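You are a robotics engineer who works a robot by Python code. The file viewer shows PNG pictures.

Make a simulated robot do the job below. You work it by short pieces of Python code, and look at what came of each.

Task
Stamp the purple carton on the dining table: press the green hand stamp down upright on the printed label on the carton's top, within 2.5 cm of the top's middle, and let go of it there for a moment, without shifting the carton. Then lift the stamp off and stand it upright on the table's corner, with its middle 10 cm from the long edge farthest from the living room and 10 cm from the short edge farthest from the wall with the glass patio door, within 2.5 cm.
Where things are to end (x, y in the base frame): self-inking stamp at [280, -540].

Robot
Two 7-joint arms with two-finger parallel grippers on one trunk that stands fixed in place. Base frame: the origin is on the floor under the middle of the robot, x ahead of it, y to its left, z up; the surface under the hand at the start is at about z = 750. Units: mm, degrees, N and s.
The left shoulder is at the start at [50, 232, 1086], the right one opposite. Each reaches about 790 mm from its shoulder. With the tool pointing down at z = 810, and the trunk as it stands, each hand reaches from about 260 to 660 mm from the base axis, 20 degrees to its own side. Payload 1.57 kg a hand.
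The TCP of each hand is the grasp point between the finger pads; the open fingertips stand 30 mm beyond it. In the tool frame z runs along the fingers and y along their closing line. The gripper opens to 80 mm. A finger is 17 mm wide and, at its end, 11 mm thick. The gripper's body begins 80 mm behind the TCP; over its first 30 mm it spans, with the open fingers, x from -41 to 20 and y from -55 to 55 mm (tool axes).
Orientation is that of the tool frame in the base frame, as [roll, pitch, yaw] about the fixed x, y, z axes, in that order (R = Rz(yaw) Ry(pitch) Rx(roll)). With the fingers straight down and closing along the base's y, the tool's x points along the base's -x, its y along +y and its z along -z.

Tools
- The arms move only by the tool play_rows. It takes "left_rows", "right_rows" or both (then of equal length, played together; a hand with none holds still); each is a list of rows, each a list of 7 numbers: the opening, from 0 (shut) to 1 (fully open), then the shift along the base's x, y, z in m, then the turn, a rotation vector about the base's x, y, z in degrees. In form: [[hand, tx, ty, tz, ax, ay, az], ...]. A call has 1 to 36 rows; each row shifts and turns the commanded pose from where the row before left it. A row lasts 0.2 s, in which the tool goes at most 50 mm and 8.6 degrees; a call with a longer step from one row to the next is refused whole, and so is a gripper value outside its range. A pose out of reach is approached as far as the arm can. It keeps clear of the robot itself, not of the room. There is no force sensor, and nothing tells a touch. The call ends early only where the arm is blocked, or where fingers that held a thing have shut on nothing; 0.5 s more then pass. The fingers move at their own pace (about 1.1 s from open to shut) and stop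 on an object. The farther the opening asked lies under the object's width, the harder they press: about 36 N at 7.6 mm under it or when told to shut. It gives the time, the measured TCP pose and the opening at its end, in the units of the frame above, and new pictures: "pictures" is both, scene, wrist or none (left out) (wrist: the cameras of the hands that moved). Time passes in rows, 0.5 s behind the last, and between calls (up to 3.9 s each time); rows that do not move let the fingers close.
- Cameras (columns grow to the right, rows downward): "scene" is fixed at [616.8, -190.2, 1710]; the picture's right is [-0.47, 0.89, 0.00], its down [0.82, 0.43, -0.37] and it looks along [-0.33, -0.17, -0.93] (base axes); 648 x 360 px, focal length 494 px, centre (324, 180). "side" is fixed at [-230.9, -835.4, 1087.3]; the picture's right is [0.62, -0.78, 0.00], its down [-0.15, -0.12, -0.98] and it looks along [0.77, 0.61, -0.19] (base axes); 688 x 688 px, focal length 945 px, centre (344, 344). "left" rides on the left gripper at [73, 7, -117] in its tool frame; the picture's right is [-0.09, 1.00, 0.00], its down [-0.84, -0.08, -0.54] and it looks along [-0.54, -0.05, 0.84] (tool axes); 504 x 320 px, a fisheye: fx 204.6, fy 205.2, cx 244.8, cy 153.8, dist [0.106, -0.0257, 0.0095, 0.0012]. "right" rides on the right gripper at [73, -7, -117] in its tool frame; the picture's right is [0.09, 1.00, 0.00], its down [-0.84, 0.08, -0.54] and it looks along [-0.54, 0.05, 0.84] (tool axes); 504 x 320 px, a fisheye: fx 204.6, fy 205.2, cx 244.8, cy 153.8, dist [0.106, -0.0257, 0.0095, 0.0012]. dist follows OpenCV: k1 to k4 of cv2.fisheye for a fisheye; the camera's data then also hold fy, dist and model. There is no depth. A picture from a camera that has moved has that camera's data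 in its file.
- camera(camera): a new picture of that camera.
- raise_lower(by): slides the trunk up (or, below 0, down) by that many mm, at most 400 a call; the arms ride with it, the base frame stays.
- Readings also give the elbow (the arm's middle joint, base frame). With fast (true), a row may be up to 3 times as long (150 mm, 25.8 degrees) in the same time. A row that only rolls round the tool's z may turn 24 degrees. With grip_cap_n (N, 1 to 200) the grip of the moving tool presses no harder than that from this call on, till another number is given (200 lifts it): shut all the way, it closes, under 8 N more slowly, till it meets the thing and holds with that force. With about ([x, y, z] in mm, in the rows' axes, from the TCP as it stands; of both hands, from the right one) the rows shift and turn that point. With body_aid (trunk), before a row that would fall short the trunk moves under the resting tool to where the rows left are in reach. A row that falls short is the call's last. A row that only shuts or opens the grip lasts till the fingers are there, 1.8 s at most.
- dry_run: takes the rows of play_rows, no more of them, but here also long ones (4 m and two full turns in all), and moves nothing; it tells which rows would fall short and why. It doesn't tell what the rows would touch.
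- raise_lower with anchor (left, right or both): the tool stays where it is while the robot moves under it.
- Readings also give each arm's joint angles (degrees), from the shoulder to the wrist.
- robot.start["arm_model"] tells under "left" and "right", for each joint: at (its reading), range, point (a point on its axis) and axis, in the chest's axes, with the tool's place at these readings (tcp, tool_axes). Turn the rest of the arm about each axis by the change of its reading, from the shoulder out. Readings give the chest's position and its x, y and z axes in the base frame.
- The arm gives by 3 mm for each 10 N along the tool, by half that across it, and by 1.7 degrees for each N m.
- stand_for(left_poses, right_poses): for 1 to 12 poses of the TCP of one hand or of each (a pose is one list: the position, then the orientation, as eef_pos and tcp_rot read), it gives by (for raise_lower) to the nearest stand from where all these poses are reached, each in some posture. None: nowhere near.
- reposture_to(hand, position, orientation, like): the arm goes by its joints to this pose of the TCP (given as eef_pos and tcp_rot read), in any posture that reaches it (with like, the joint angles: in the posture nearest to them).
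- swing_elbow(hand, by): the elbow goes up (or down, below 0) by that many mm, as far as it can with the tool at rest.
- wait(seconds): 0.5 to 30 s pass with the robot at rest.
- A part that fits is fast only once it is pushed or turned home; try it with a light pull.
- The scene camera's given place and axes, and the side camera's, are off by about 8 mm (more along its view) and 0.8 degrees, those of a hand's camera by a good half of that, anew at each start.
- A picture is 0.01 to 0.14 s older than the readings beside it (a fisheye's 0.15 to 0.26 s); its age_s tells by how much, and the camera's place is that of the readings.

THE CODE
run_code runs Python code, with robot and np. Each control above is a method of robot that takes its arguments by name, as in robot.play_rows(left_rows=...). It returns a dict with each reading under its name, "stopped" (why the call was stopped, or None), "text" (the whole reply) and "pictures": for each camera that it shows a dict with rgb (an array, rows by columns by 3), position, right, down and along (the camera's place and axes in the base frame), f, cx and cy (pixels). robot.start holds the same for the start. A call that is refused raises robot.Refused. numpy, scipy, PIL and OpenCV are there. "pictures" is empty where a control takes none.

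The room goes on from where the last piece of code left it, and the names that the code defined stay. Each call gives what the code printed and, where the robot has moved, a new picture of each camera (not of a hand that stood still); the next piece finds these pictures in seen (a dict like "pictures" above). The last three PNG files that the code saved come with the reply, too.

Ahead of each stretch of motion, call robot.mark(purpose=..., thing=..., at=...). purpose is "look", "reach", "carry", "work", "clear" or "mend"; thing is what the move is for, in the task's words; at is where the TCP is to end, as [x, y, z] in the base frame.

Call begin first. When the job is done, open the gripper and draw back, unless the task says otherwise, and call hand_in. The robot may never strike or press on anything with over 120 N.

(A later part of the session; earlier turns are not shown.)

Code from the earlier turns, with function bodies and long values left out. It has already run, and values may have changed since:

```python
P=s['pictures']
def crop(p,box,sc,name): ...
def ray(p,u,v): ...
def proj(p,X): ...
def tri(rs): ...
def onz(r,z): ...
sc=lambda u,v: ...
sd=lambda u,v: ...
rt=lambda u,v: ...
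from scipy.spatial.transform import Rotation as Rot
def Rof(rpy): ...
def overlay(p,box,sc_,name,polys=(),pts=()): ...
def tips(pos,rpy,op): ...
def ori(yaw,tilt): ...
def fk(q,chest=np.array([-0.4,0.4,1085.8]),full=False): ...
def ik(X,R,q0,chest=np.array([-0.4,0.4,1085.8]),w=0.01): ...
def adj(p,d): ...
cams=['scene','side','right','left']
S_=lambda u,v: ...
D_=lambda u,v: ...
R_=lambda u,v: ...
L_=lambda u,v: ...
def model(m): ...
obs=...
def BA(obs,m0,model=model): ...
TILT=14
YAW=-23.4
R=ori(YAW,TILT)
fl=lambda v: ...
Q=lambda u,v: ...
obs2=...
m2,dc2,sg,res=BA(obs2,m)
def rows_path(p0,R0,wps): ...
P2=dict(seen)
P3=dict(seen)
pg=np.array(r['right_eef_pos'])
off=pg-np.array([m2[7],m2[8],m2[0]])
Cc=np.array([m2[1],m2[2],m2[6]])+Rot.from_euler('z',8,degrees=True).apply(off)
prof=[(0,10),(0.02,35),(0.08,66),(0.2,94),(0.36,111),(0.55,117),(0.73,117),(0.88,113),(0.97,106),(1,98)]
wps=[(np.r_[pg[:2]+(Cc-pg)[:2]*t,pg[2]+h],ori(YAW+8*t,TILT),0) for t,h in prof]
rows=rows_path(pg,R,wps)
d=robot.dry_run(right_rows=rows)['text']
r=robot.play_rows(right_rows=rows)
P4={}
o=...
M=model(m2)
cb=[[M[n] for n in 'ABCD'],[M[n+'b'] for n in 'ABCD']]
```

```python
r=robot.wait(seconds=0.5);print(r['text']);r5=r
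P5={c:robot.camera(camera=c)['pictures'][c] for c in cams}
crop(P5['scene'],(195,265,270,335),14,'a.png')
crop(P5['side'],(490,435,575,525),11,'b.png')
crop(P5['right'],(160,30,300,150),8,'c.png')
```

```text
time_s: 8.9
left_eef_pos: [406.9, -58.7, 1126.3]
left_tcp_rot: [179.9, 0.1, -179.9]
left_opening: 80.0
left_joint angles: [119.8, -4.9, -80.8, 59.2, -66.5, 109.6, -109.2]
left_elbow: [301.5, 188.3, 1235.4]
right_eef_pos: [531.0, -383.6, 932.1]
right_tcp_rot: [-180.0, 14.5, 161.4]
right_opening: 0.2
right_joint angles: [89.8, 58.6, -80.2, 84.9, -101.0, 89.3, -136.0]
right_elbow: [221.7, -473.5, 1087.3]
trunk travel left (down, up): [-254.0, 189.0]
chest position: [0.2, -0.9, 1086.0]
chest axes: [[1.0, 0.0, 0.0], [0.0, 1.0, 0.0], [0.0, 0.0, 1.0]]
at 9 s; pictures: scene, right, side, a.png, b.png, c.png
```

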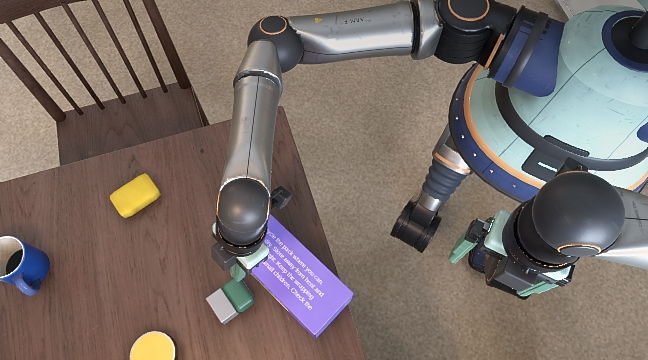

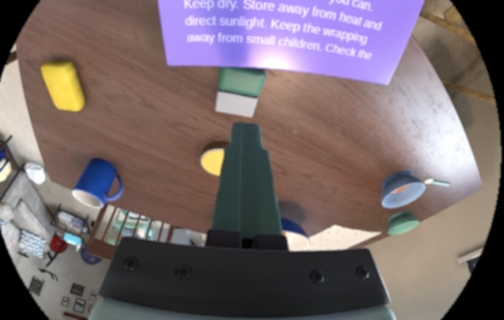

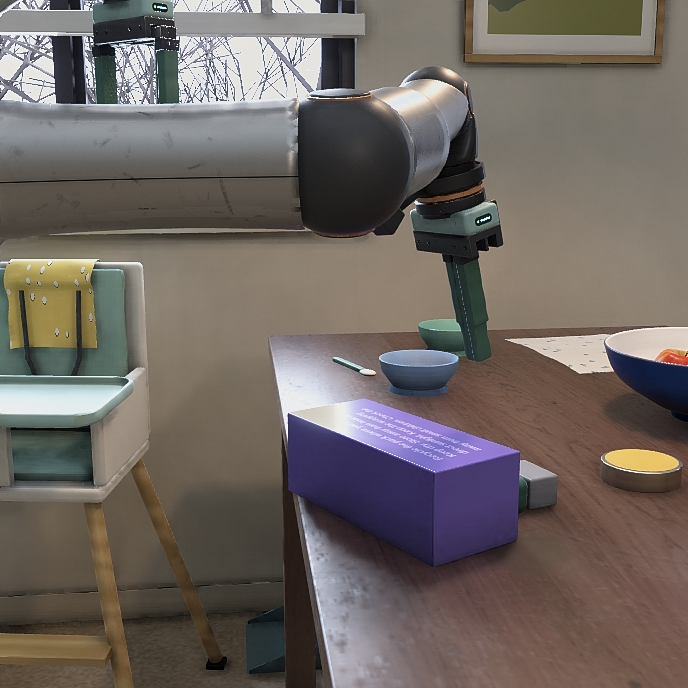

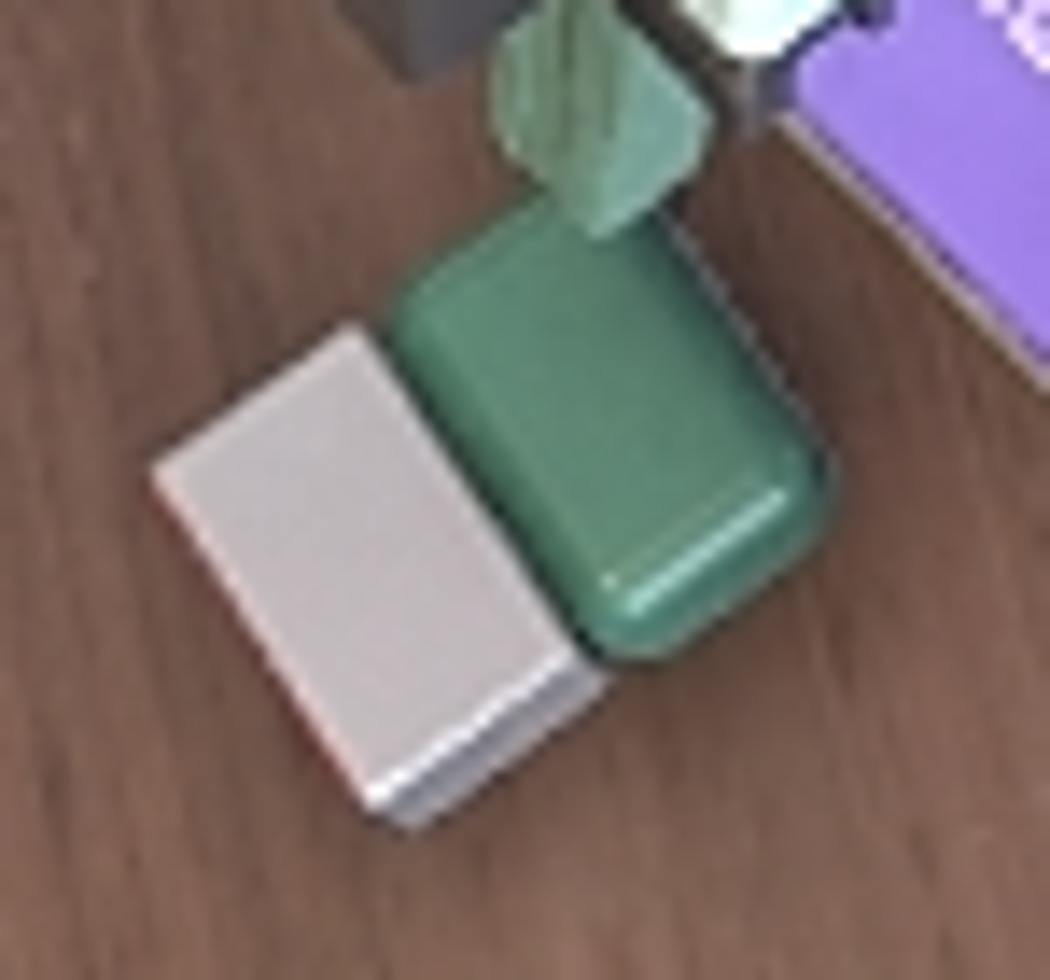

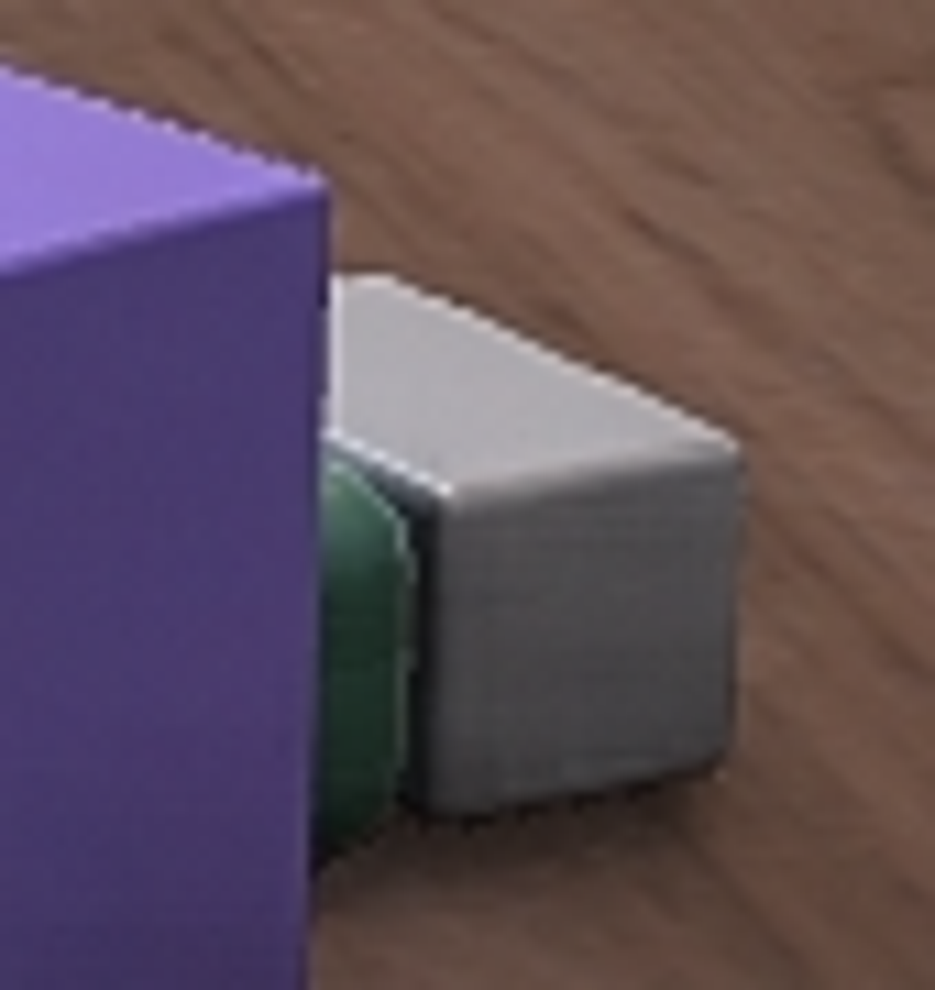

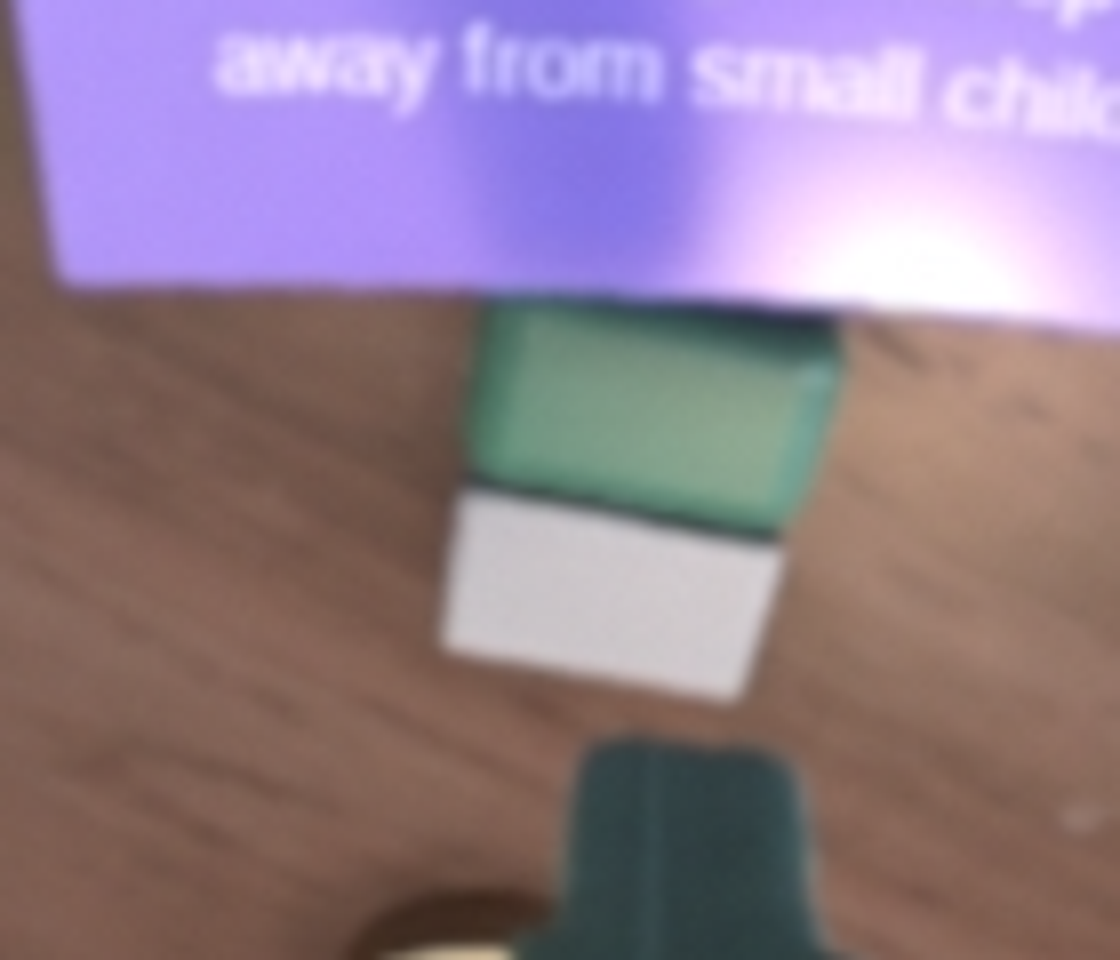

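```python
def model3(m):
    o=model(m[:13])
    mm=np.array(m[:13]);mm[1:4]=m[13:16]
    for k,v in model(mm).items():
        if k[0]!='s':o['n'+k]=v
    bx,by,bz,yw,pit,gl=m[16:22]
    Rs=Rot.from_euler('ZY',[yw,pit],degrees=True)
    for n,a in (('base',0),('neck',-gl)):
        for n2,b in (('-',-1),('+',1)):
            for n3,c in (('t',1),('b',-1)):
                o[n+n2+n3]=np.array([bx,by,bz])+Rs.apply([a,b*m[10]/2,c*m[11]/2])
    return o
a_=lambda u,v:(195+u/14,265+v/14); b_=lambda u,v:(490+u/11,435+v/11); c_=lambda u,v:(160+u/8-.5,30+v/8-.5); e_=lambda u,v:(275+u/4,380+v/4); g_=lambda u,v:(165+u/6-.5,70+v/6-.5)
obs3=obs2+[('scene',P5['scene'],k,a_(*uv),.5) for k,uv in [('base-t',(150,466)),('base+t',(372,812)),('neck-t',(357,318)),('neck+t',(578,655))]]\
+[('side',P5['side'],k,b_(*uv),.6) for k,uv in [('base-t',(745,450)),('base+t',(385,275)),('neck-t',(440,497)),('neck-b',(428,820)),('base-b',(730,772))]]\
+[('right',P5['right'],k,c_(*uv),.6) for k,uv in [('base-t',(440,650)),('base+t',(742,703)),('neck-t',(463,488)),('neck+t',(787,548)),('nB',(58,289))]]\
+[('side',P5['side'],k,e_(*uv),.7) for k,uv in [('nA',(640,370)),('nB',(980,285)),('nC',(357,74)),('nD',(52,131))]]\
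+[('right',P5['right'],'nC',(388.5,85),1.2),('scene',P5['scene'],'nC',(185+780/6,195+838/6),.6),('scene',P5['scene'],'nD',(185+1008/6,195+586/6),.6),
('right',P2['right'],'sAb',g_(310,112),1),('right',P2['right'],'sDb',g_(690,146),1)]
m3,dc3,sg,res=BA(obs3,np.r_[m2,476,-331,-16.5,615,-405,769,-25,0,33],model3)
print(m3.round(1));print(sg.round(1));print(dc3.round(2));print(res[2*len(obs):2*len(obs3)].round(1))
M3=model3(m3)
Rs=Rot.from_euler('ZY',[m3[19],0],degrees=True);Bs=m3[16:19]
gb=[[Bs+Rs.apply([a,b,c]) for a,b in [(-34,-29),(-72,-29),(-72,29),(-34,29)]] for c in (10,-10)]
uc=np.array([np.cos(np.radians(m3[15])),np.sin(np.radians(m3[15])),0])
gap=lambda X:(X-M3['ntop'])@uc-m3[5]/2
print([round(gap(X),1) for X in gb[0]])
overlay(adj(P5['scene'],dc3[0]),(195,265,270,335),14,'a.png',gb+[[M3[k] for k in ('base-t','base+t','neck+t','neck-t')],[M3['n'+k] for k in 'ABCD']])
ps=adj(P['scene'],dc3[0])
print([onz(ray(ps,*S_(*q)),m3[0]) for q in [(733,104),(0,299),(436,181),(676,119),(745,150),(1058,1118)]])
# hand geometry
p5=np.array(r5['right_eef_pos']);R5=Rof(r5['right_tcp_rot'])
bx_=[[p5+R5.apply([x,y,z]) for x,y in [(-41,-20),(-41,20),(20,20),(20,-20)]] for z in (-80,-110)]
overlay(adj(P5['side'],dc3[1]),(360,60,530,370),4,'b.png',bx_+tips(p5,r5['right_tcp_rot'],0),[p5,p5+R5.apply([73,-7,-117]),p5+R5.apply([0,0,-210])])
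overlay(adj(P5['scene'],dc3[0]),(195,170,305,290),9,'c.png',bx_+tips(p5,r5['right_tcp_rot'],0),[p5,p5+R5.apply([73,-7,-117]),p5+R5.apply([0,0,-210])])
```

```text
[ 752.3  479.3 -331.2  -15.4  232.6   97.7  835.7  613.5 -458.8  -23.7   54.4   29.9  824.   477.  -330.5  -16.4  600.9 -421.8  769.2  -25.9    0.9   33.3]
[0.9 0.8 0.6 0.2 0.8 0.5 0.7 1.  0.6 0.7 0.5 0.5 1.2 0.8 0.6 0.2 1.  0.6 0.9 0.5 0.8 0.5]
[[ 4.33 -3.46 -9.88  0.21  0.24  0.44]
 [-0.59 -2.94 -1.62 -0.08 -0.28  0.29]
 [-0.56 -2.81  2.56 -0.68 -0.16 -0.11]
 [ 2.03  0.89  2.23 -0.12  0.14  0.21]]
[ 0.1 -2.  -1.1 -0.3  0.2  0.8  0.2  0.   0.6  0.1  0.1  0.  -0.2 -0.2 -0.1  0.6 -0.4 -0.4  0.5  0.   0.6 -0.4  0.3 -0.2 -0.6  0.4  0.2  0.3 -0.3  0.4  0.
 -0.6  0.3 -0.5 -0.9 -0.1  0.4  0.5 -0.6  1.   0.2 -0.7  0.8 -0.1  0.1  0.   0.4  0.1 -0.7 -0.2 -0.6 -0.2 -0.1  0.2  0.6  0.5 -0.4 -0.8  0.5 -0.2]
[np.float64(57.4), np.float64(20.0), np.float64(29.6), np.float64(67.1)]
[array([ 147.1, -529.2,  752.3]), array([ 433.9, -821.9,  752.3]), array([ 265.2, -651.4,  752.3]), array([ 170.2, -552.9,  752.3]), array([ 169.8, -509. ,  752.3]), array([ 548.1, -135.9,  752.3])]
at 9 s; pictures: a.png, b.png, c.png
```

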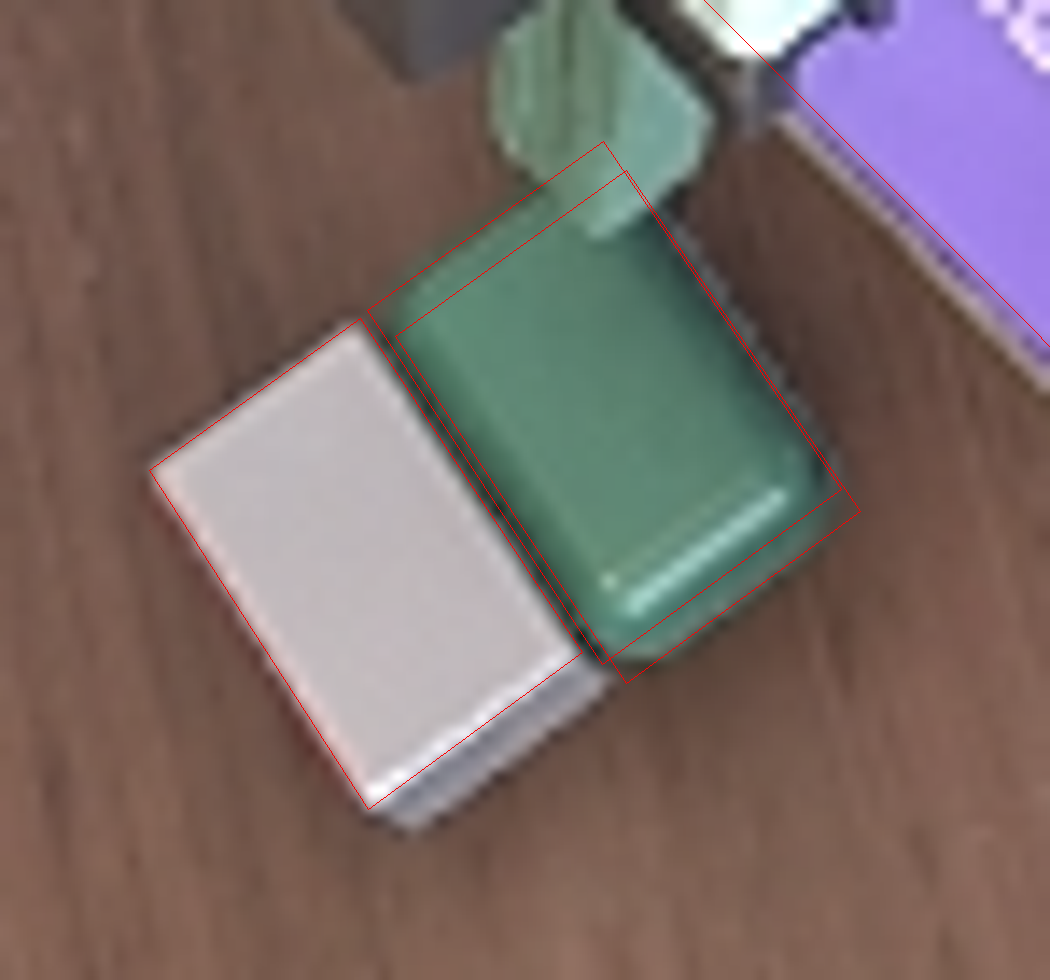

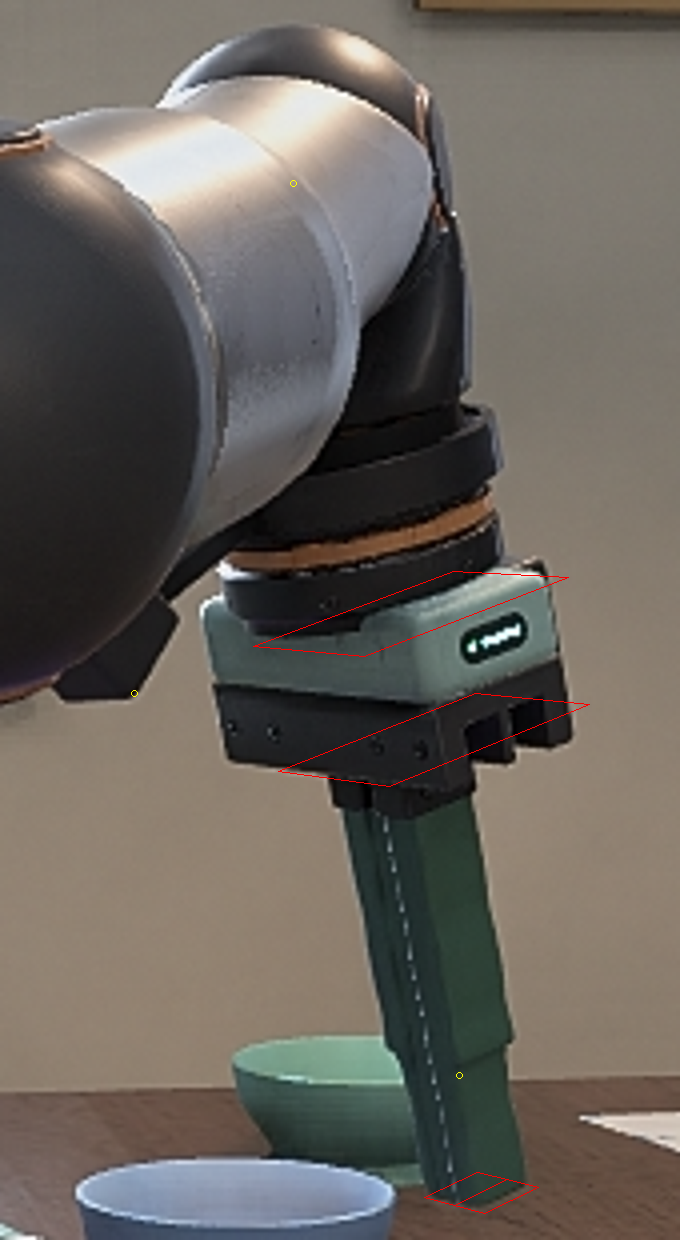

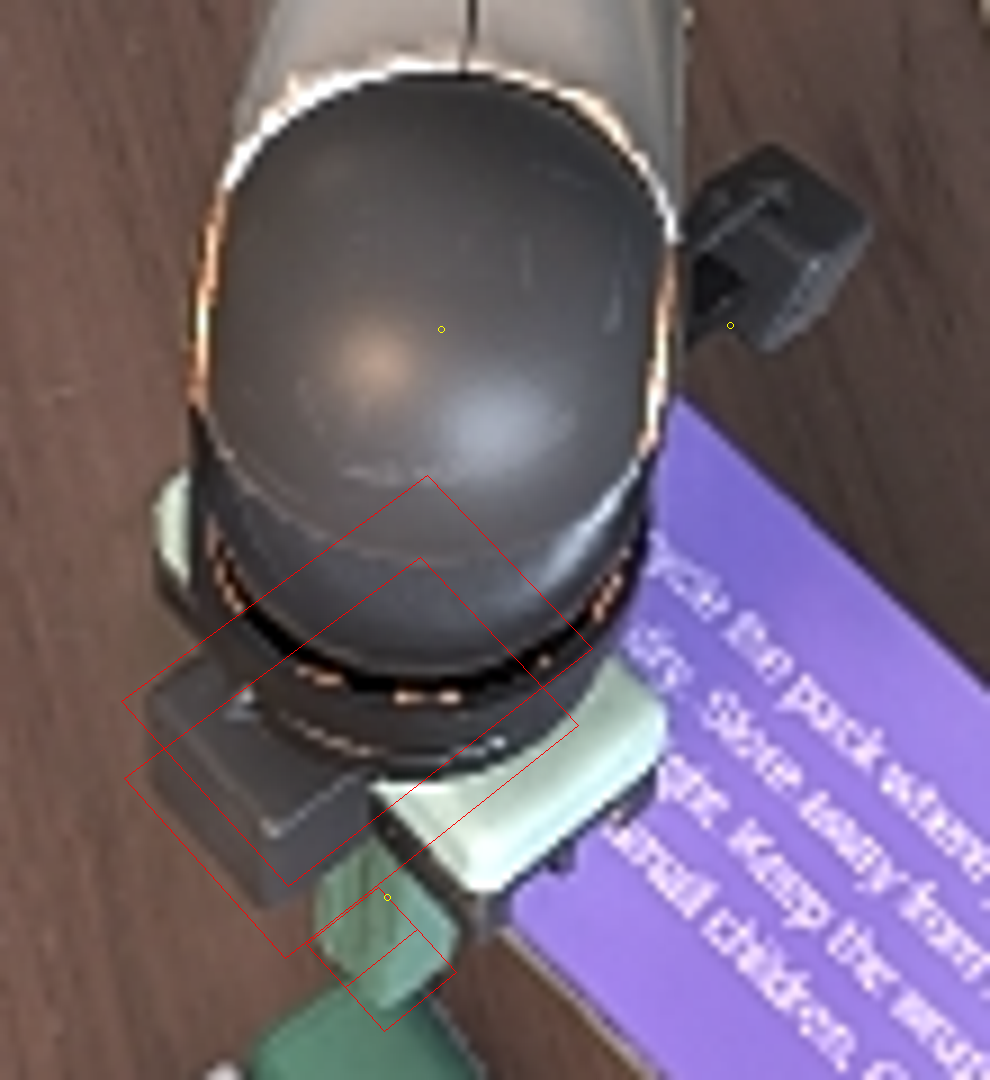

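```python
from scipy.spatial.transform import Slerp
T2=10;Y2=m3[19]
Rg=ori(Y2,T2);zg=Rg.apply([0,0,1])
Hc=Bs+Rs.apply([-52.5,0,0]);Hc[2]=769.5
DG=18
G2=Hc-DG*zg;print(Hc,G2)
def side_pose(xy,zs,ty,extra=0):
    Rr=ori(ty-180,T2-90+extra);return np.r_[xy,zs+52.5]-DG*Rr.apply([0,0,1]),Rr
def seg(a,b,n):
    sl=Slerp([0,1],Rot.concatenate([a[1],b[1]]))
    return [(a[0]+(b[0]-a[0])*t,sl(t)) for t in np.linspace(0,1,n+1)[1:]]
q5=np.array(r5['right_joint angles'])
CT=M3['ntop'];TG=np.array([284,-535.])
for ty,ty2 in [(73.6,45),(60,0),(45,0),(20,0),(0,-20),(-16.4,-45)]:
    K=[(p5,R5),(G2,Rg),(G2+[0,0,130],Rg),side_pose(CT[:2],CT[2]+40,ty),side_pose(CT[:2],CT[2],ty),side_pose(CT[:2],CT[2]+30,ty),side_pose(TG,CT[2]+20,ty2),side_pose(TG,752.3,ty2)]
    K.append((K[-1][0]-70*K[-1][1].apply([0,0,1])+[0,0,60],K[-1][1]))
    q=q5;print('==',ty,ty2,round(np.degrees((K[3][1]*Rg.inv()).magnitude())))
    W=[]
    for a,b in zip(K[:-1],K[1:]):
        em=0;Qs=[]
        for X,Rr in seg(a,b,8):
            q,e=ik(X,Rr,q);em=max(e,em);Qs.append(q)
        pts=fk(q,full=True)[2]
        print(q.round(0),round(em,1),'elb',pts[3].round(0),'wr',pts[5].round(0),'min j6',np.abs(np.array(Qs)[:,5]).min().round())
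        W.append((b[0],b[1],0))
    print(robot.dry_run(right_rows=rows_path(p5,R5,W))['text'])
```

```text
[ 553.73658549 -398.81792055  769.5       ] [ 550.9260039  -397.45028516  787.22653955]
== 73.6 45 115
[  76.   51.  -85.   69. -103.   74. -135.] 0.0 elb [ 244. -449. 1039.] wr [ 518. -381.  994.] min j6 74.0
[  89.   53.  -81.   72. -100.   91. -136.] 0.0 elb [ 244. -454. 1087.] wr [ 518. -381. 1124.] min j6 76.0
[  51.   73.  -61.   71.  -15.   76. -100.] 0.0 elb [ 137. -508. 1028.] wr [ 414. -546.  968.] min j6 76.0
[  48.   70.  -63.   67.  -14.   77. -105.] 0.0 elb [ 144. -502. 1013.] wr [ 414. -546.  928.] min j6 76.0
[  50.   72.  -62.   70.  -15.   76. -101.] 0.0 elb [ 139. -506. 1025.] wr [ 414. -546.  958.] min j6 76.0
[  36.  107.  -94.   74.   29.   88. -136.] 0.0 elb [   8. -519. 1141.] wr [ 125. -694.  948.] min j6 73.0
[  32.   90. -104.   58.   38.   93. -146.] 0.0 elb [  56. -526. 1065.] wr [ 125. -694.  844.] min j6 88.0
[  31.   97. -106.   52.   39.  105. -141.] 0.0 elb [  36. -526. 1099.] wr [  76. -743.  917.] min j6 94.0
every row is in reach
== 60 0 122
[  76.   51.  -85.   69. -103.   74. -135.] 0.0 elb [ 244. -449. 1039.] wr [ 518. -381.  994.] min j6 74.0
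[  89.   53.  -81.   72. -100.   91. -136.] 0.0 elb [ 244. -454. 1087.] wr [ 518. -381. 1124.] min j6 76.0
[  50.   84.  -68.   87.   -3.   55. -105.] 0.0 elb [  94. -522. 1058.] wr [ 365. -525.  968.] min j6 55.0
[  46.   80.  -69.   84.   -1.   56. -112.] 0.0 elb [ 104. -519. 1043.] wr [ 365. -525.  928.] min j6 55.0
[  49.   83.  -68.   87.   -3.   55. -107.] 0.0 elb [  96. -522. 1055.] wr [ 365. -525.  958.] min j6 55.0
[  64.  132. -115.  118.   60.   40. -163.] 0.0 elb [-119. -463. 1159.] wr [  59. -535.  948.] min j6 40.0
[  87.  123. -143.  104.   58.   44. -171.] 0.0 elb [-100. -486. 1076.] wr [  59. -535.  844.] min j6 41.0
[  67.  137. -128.  113.   50.   50. -161.] 0.0 elb [-143. -445. 1153.] wr [  -9. -535.  917.] min j6 44.0
every row is in reach
== 45 0 132
[  76.   51.  -85.   69. -103.   74. -135.] 0.0 elb [ 244. -449. 1039.] wr [ 518. -381.  994.] min j6 74.0
[  89.   53.  -81.   72. -100.   91. -136.] 0.0 elb [ 244. -454. 1087.] wr [ 518. -381. 1124.] min j6 76.0
[  54.   92.  -78.  103.   14.   34. -118.] 0.0 elb [  60. -527. 1084.] wr [ 318. -489.  968.] min j6 34.0
[  51.   88.  -81.  100.   20.   36. -128.] 0.0 elb [  73. -526. 1070.] wr [ 318. -489.  928.] min j6 34.0
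[  53.   91.  -79.  103.   15.   34. -121.] 0.0 elb [  63. -527. 1081.] wr [ 318. -489.  958.] min j6 34.0
[  68.  133. -116.  118.   56.   37. -160.] 0.0 elb [-130. -458. 1148.] wr [  59. -535.  948.] min j6 33.0
[  87.  123. -143.  104.   58.   44. -171.] 0.0 elb [-100. -486. 1076.] wr [  59. -535.  844.] min j6 38.0
[  67.  137. -128.  113.   50.   50. -161.] 0.0 elb [-143. -445. 1153.] wr [  -9. -535.  917.] min j6 44.0
every row is in reach
== 20 0 148
[  76.   51.  -85.   69. -103.   74. -135.] 0.0 elb [ 244. -449. 1039.] wr [ 518. -381.  994.] min j6 74.0
[  89.   53.  -81.   72. -100.   91. -136.] 0.0 elb [ 244. -454. 1087.] wr [ 518. -381. 1124.] min j6 76.0
[ 124.  103. -146.  125.  -43.   -9.  -65.] 0.0 elb [  15. -522. 1042.] wr [ 266. -407.  968.] min j6 8.0
[ 112.   94. -146.  121.  -74.  -21.  -32.] 0.0 elb [  46. -526. 1067.] wr [ 266. -407.  928.] min j6 10.0
[ 112.   99. -138.  124.  -62.  -14.  -44.] 0.0 elb [  27. -525. 1061.] wr [ 266. -407.  958.] min j6 14.0
[  99.  146. -119.  118.   -3.   24. -111.] 0.0 elb [-181. -411. 1041.] wr [  59. -535.  948.] min j6 0.0
[ 114.  146. -138.  104.   -4.   29. -125.] 0.0 elb [-160. -407.  975.] wr [  59. -535.  844.] min j6 24.0
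[  83.  146. -127.  113.   28.   40. -143.] 0.0 elb [-185. -410. 1104.] wr [  -9. -535.  917.] min j6 30.0
every row is in reach
== 0 -20 162
[  76.   51.  -85.   69. -103.   74. -135.] 0.0 elb [ 244. -449. 1039.] wr [ 518. -381.  994.] min j6 74.0
[  89.   53.  -81.   72. -100.   91. -136.] 0.0 elb [ 244. -454. 1087.] wr [ 518. -381. 1124.] min j6 76.0
[ 134.  106. -146.  136. -163.   32.   62.] 39.6 elb [   9. -517. 1024.] wr [ 253. -369. 1013.] min j6 9.0
[ 129.  105. -146.  132. -163.   27.   62.] 54.4 elb [   8. -519. 1031.] wr [ 255. -382.  991.] min j6 27.0
[ 133.  106. -146.  135. -163.   31.   62.] 53.0 elb [   8. -518. 1025.] wr [ 253. -372. 1007.] min j6 27.0
[  98.  146. -118.  131. -163.    5.   54.] 32.8 elb [-181. -411. 1042.] wr [  86. -483.  972.] min j6 5.0
[ 110.  146. -146.  118.  -97.  -20.  -29.] 29.4 elb [-169. -406.  990.] wr [  73. -460.  847.] min j6 2.0
[  77.  146. -136.  133.  -97.  -38.  -19.] 0.0 elb [-184. -408. 1127.] wr [   8. -435.  917.] min j6 22.0
every row is in reach
== -16.4 -45 173
[  76.   51.  -85.   69. -103.   74. -135.] 0.0 elb [ 244. -449. 1039.] wr [ 518. -381.  994.] min j6 74.0
[  89.   53.  -81.   72. -100.   91. -136.] 0.0 elb [ 244. -454. 1087.] wr [ 518. -381. 1124.] min j6 76.0
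[ 122.   50. -146.  137. -163.   92.  126.] 43.8 elb [ 228. -448. 1178.] wr [ 287. -224. 1011.] min j6 19.0
[ 113.   42. -146.  132. -163.   96.  134.] 52.0 elb [ 264. -421. 1159.] wr [ 294. -209.  970.] min j6 92.0
[ 120.   47. -146.  136. -163.   93.  128.] 51.3 elb [ 238. -441. 1174.] wr [ 289. -220. 1001.] min j6 93.0
[ -49.  138.  -20.  143. -163.  104.  171.] 88.2 elb [ 223. -433. 1214.] wr [ 187. -337.  947.] min j6 97.0
[ -65.  134.  -10.  134. -163.   99.  171.] 60.9 elb [ 240. -447. 1153.] wr [ 193. -342.  892.] min j6 99.0
[ -65.  132.   -8.  143. -163.  114.  171.] 68.9 elb [ 236. -451. 1151.] wr [ 164. -311.  913.] min j6 102.0
right hand would fall short: row 3, 4, 5, 6, 7, 8 (row 3: the arm would meet the robot's body; short by 12.0 mm and 17.0 degrees; the last pose is in reach with the trunk moved by 50.0 mm; with body_aid the robot looks for a place from which the rows are in reach)
at 9 s; pictures: scene, side
```

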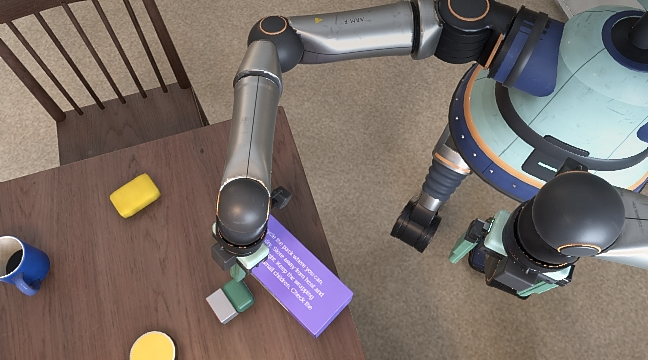

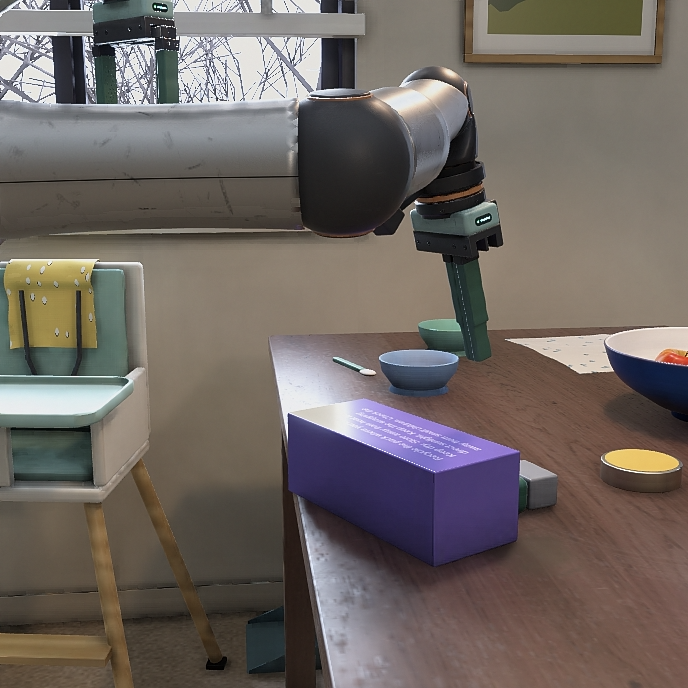

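```python
E=G2-45*zg
fr=[.08,.2,.35,.52,.7,.87,1]
sl=Slerp([0,1],Rot.concatenate([R5,Rg]))
rows=rows_path(p5,R5,[(p5+(E-p5)*t,sl(min(1,t*2.9)),1) for t in fr])
robot.mark(purpose='mend',thing='green hand stamp',at=fl(G2))
r=robot.play_rows(right_rows=rows);print(r['text'],E);r6=r
P6={c:robot.camera(camera=c)['pictures'][c] for c in cams}
T=tips(r['right_eef_pos'],r['right_tcp_rot'],80)
gray=[[M3[k] for k in ('base-t','base+t','neck+t','neck-t')]]
overlay(adj(P6['right'],dc3[2]),(150,40,340,200),6,'a.png',gb[:1]+gray+T)
```

```text
time_s: 10.7
left_eef_pos: [406.9, -58.7, 1126.3]
left_tcp_rot: [179.9, 0.1, -179.9]
left_opening: 80.0
left_joint angles: [119.8, -4.9, -80.8, 59.2, -66.5, 109.6, -109.2]
left_elbow: [301.5, 188.3, 1235.4]
right_eef_pos: [543.8, -395.9, 832.3]
right_tcp_rot: [180.0, 9.8, 154.0]
right_opening: 79.7
right_joint angles: [79.9, 53.9, -83.0, 74.1, -102.6, 80.4, -133.3]
right_elbow: [237.4, -458.9, 1053.0]
right joints allow a turn about the tool's z of: [310.0, -40.0]
trunk travel left (down, up): [-254.0, 189.0]
chest position: [0.2, -0.9, 1086.0]
chest axes: [[1.0, 0.0, 0.0], [0.0, 1.0, 0.0], [0.0, 0.0, 1.0]] [ 543.89954994 -394.03119667  831.54288844]
at 11 s; pictures: scene, right, side, a.png
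```

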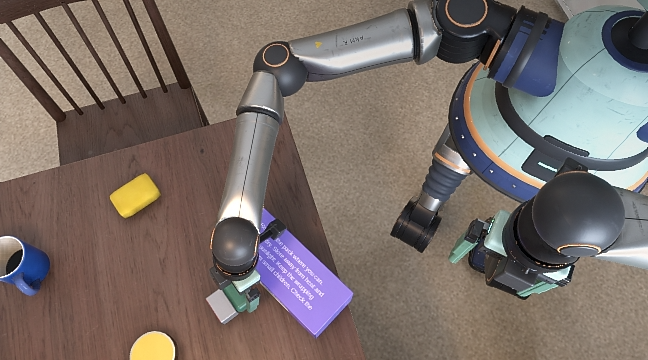

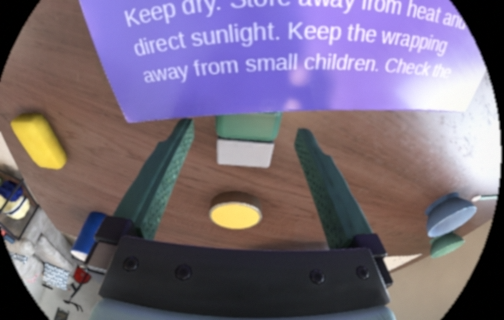

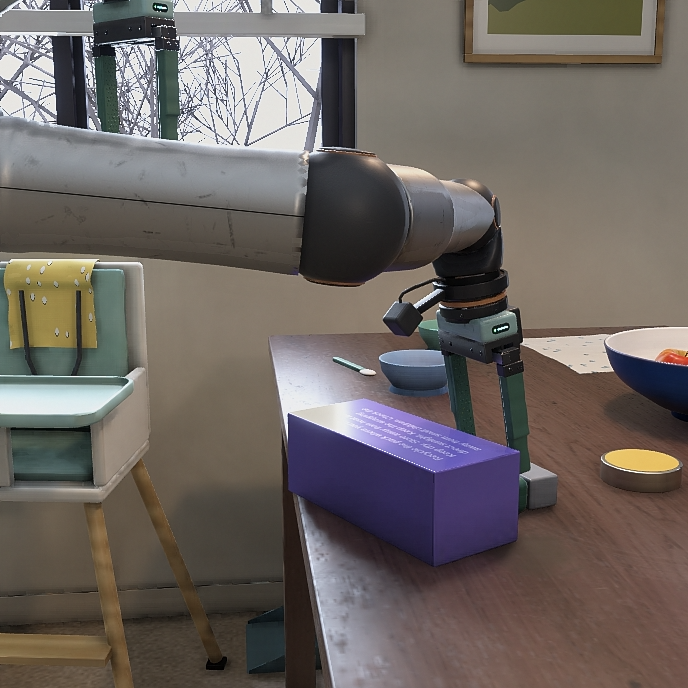

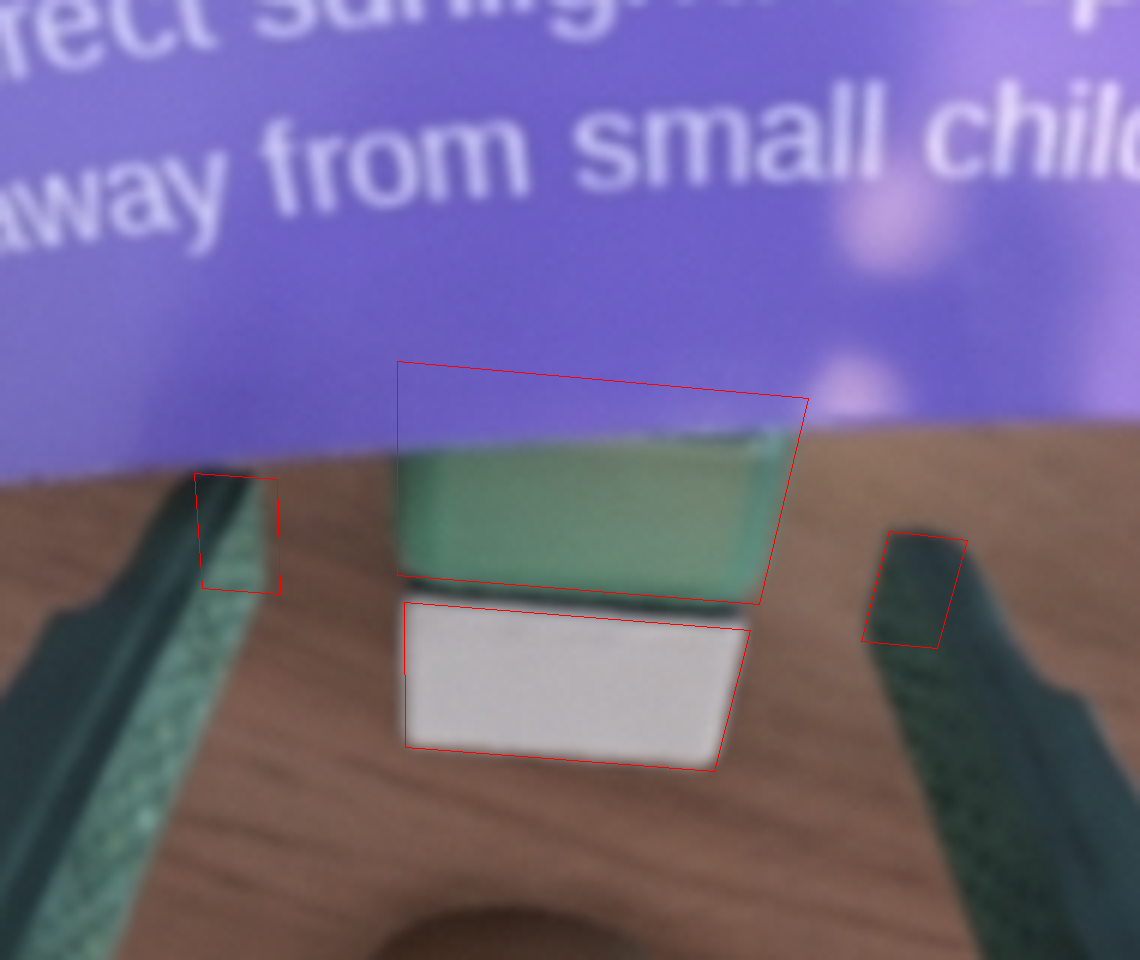

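```python
p6=np.array(r['right_eef_pos'])
E=G2+[0,0,-0.7]
rows=rows_path(p6,Rg,[(p6+(E-p6)*t,Rg,1) for t in (.3,.62,.87,1)])+[[1,0,0,0,0,0,0],[0,0,0,0,0,0,0]]
r=robot.play_rows(right_rows=rows);print(r['text']);r7=r
```

```text
time_s: 13.0
left_eef_pos: [406.9, -58.6, 1126.3]
left_tcp_rot: [179.9, 0.1, -179.9]
left_opening: 80.0
left_joint angles: [119.8, -4.9, -80.8, 59.2, -66.5, 109.6, -109.2]
left_elbow: [301.5, 188.3, 1235.4]
right_eef_pos: [551.4, -398.2, 786.9]
right_tcp_rot: [180.0, 9.9, 154.0]
right_opening: 59.0
right_joint angles: [75.4, 51.1, -84.0, 68.9, -103.7, 74.7, -134.8]
right_elbow: [244.5, -447.0, 1034.9]
right joints allow a turn about the tool's z of: [310.0, -30.0]
trunk travel left (down, up): [-254.0, 189.0]
chest position: [0.2, -0.9, 1086.0]
chest axes: [[1.0, 0.0, 0.0], [0.0, 1.0, 0.0], [0.0, 0.0, 1.0]]
at 13 s; pictures: scene, right, side
```

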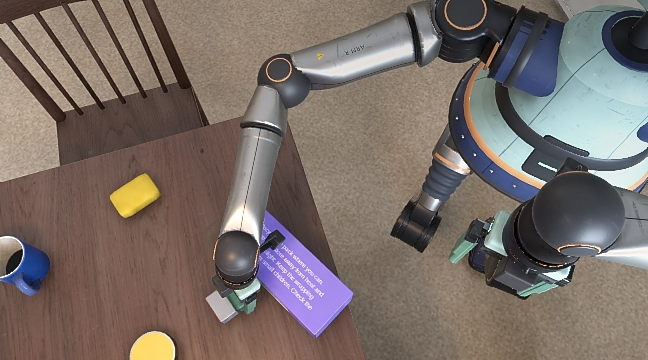

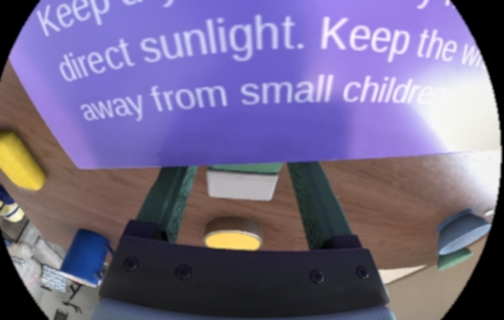

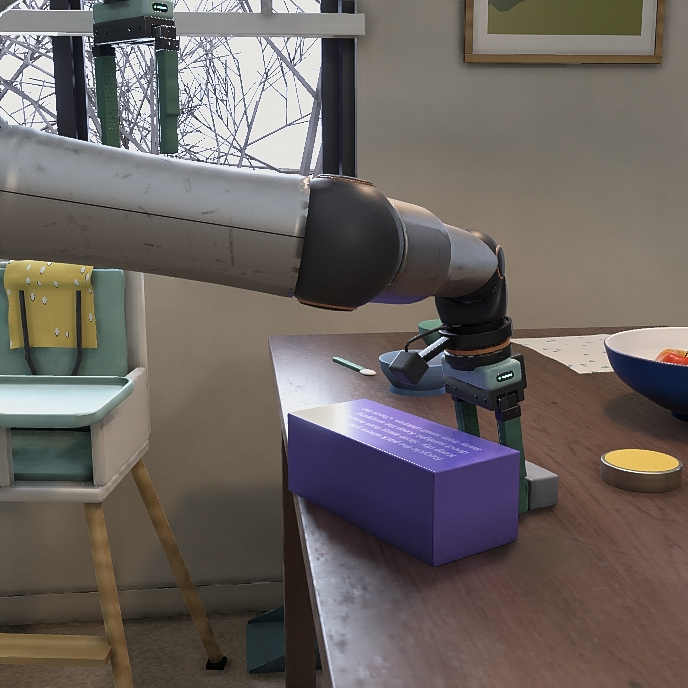

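```python
P7=dict(seen)
p7=np.array(r7['right_eef_pos']);R7=Rof(r7['right_tcp_rot'])
robot.mark(purpose='mend',thing='green hand stamp',at=fl(side_pose(CT[:2],CT[2]+25,62)[0]))
r=robot.play_rows(right_rows=[[0,0,0,h/1000,0,0,0] for h in (4,8,11,12,12,8)]);print(r['text']);r8=r
def held(X,r):
    return np.array(r['right_eef_pos'])+Rof(r['right_tcp_rot']).apply(R7.inv().apply(np.array(X)-p7))
P8={c:robot.camera(camera=c)['pictures'][c] for c in cams}
gray2=[[M3[k] for k in ('base-t','base-b','neck-b','neck-t')]]
overlay(adj(P8['right'],dc3[2]),(170,90,320,220),6,'a.png',[held(x,r) for x in gb[:1]+gray])
overlay(adj(P7['right'],dc3[2]),(170,90,320,220),6,'b.png',gb[:1]+gray)
overlay(adj(P8['side'],dc3[1]),(460,380,580,500),7,'c.png',[held(x,r) for x in gray+gray2])
```

```text
time_s: 14.6
left_eef_pos: [406.9, -58.6, 1126.3]
left_tcp_rot: [179.9, 0.1, -179.9]
left_opening: 80.0
left_joint angles: [119.8, -4.9, -80.8, 59.2, -66.5, 109.6, -109.2]
left_elbow: [301.5, 188.3, 1235.4]
right_eef_pos: [551.1, -395.8, 841.4]
right_tcp_rot: [180.0, 9.8, 154.0]
right_opening: 59.0
right_joint angles: [80.8, 52.6, -82.3, 72.0, -102.5, 81.8, -134.4]
right_elbow: [241.8, -451.2, 1056.8]
right joints allow a turn about the tool's z of: [310.0, -30.0]
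trunk travel left (down, up): [-254.0, 189.0]
chest position: [0.2, -0.9, 1086.0]
chest axes: [[1.0, 0.0, 0.0], [0.0, 1.0, 0.0], [0.0, 0.0, 1.0]]
at 15 s; pictures: scene, right, side, a.png, b.png, c.png
```

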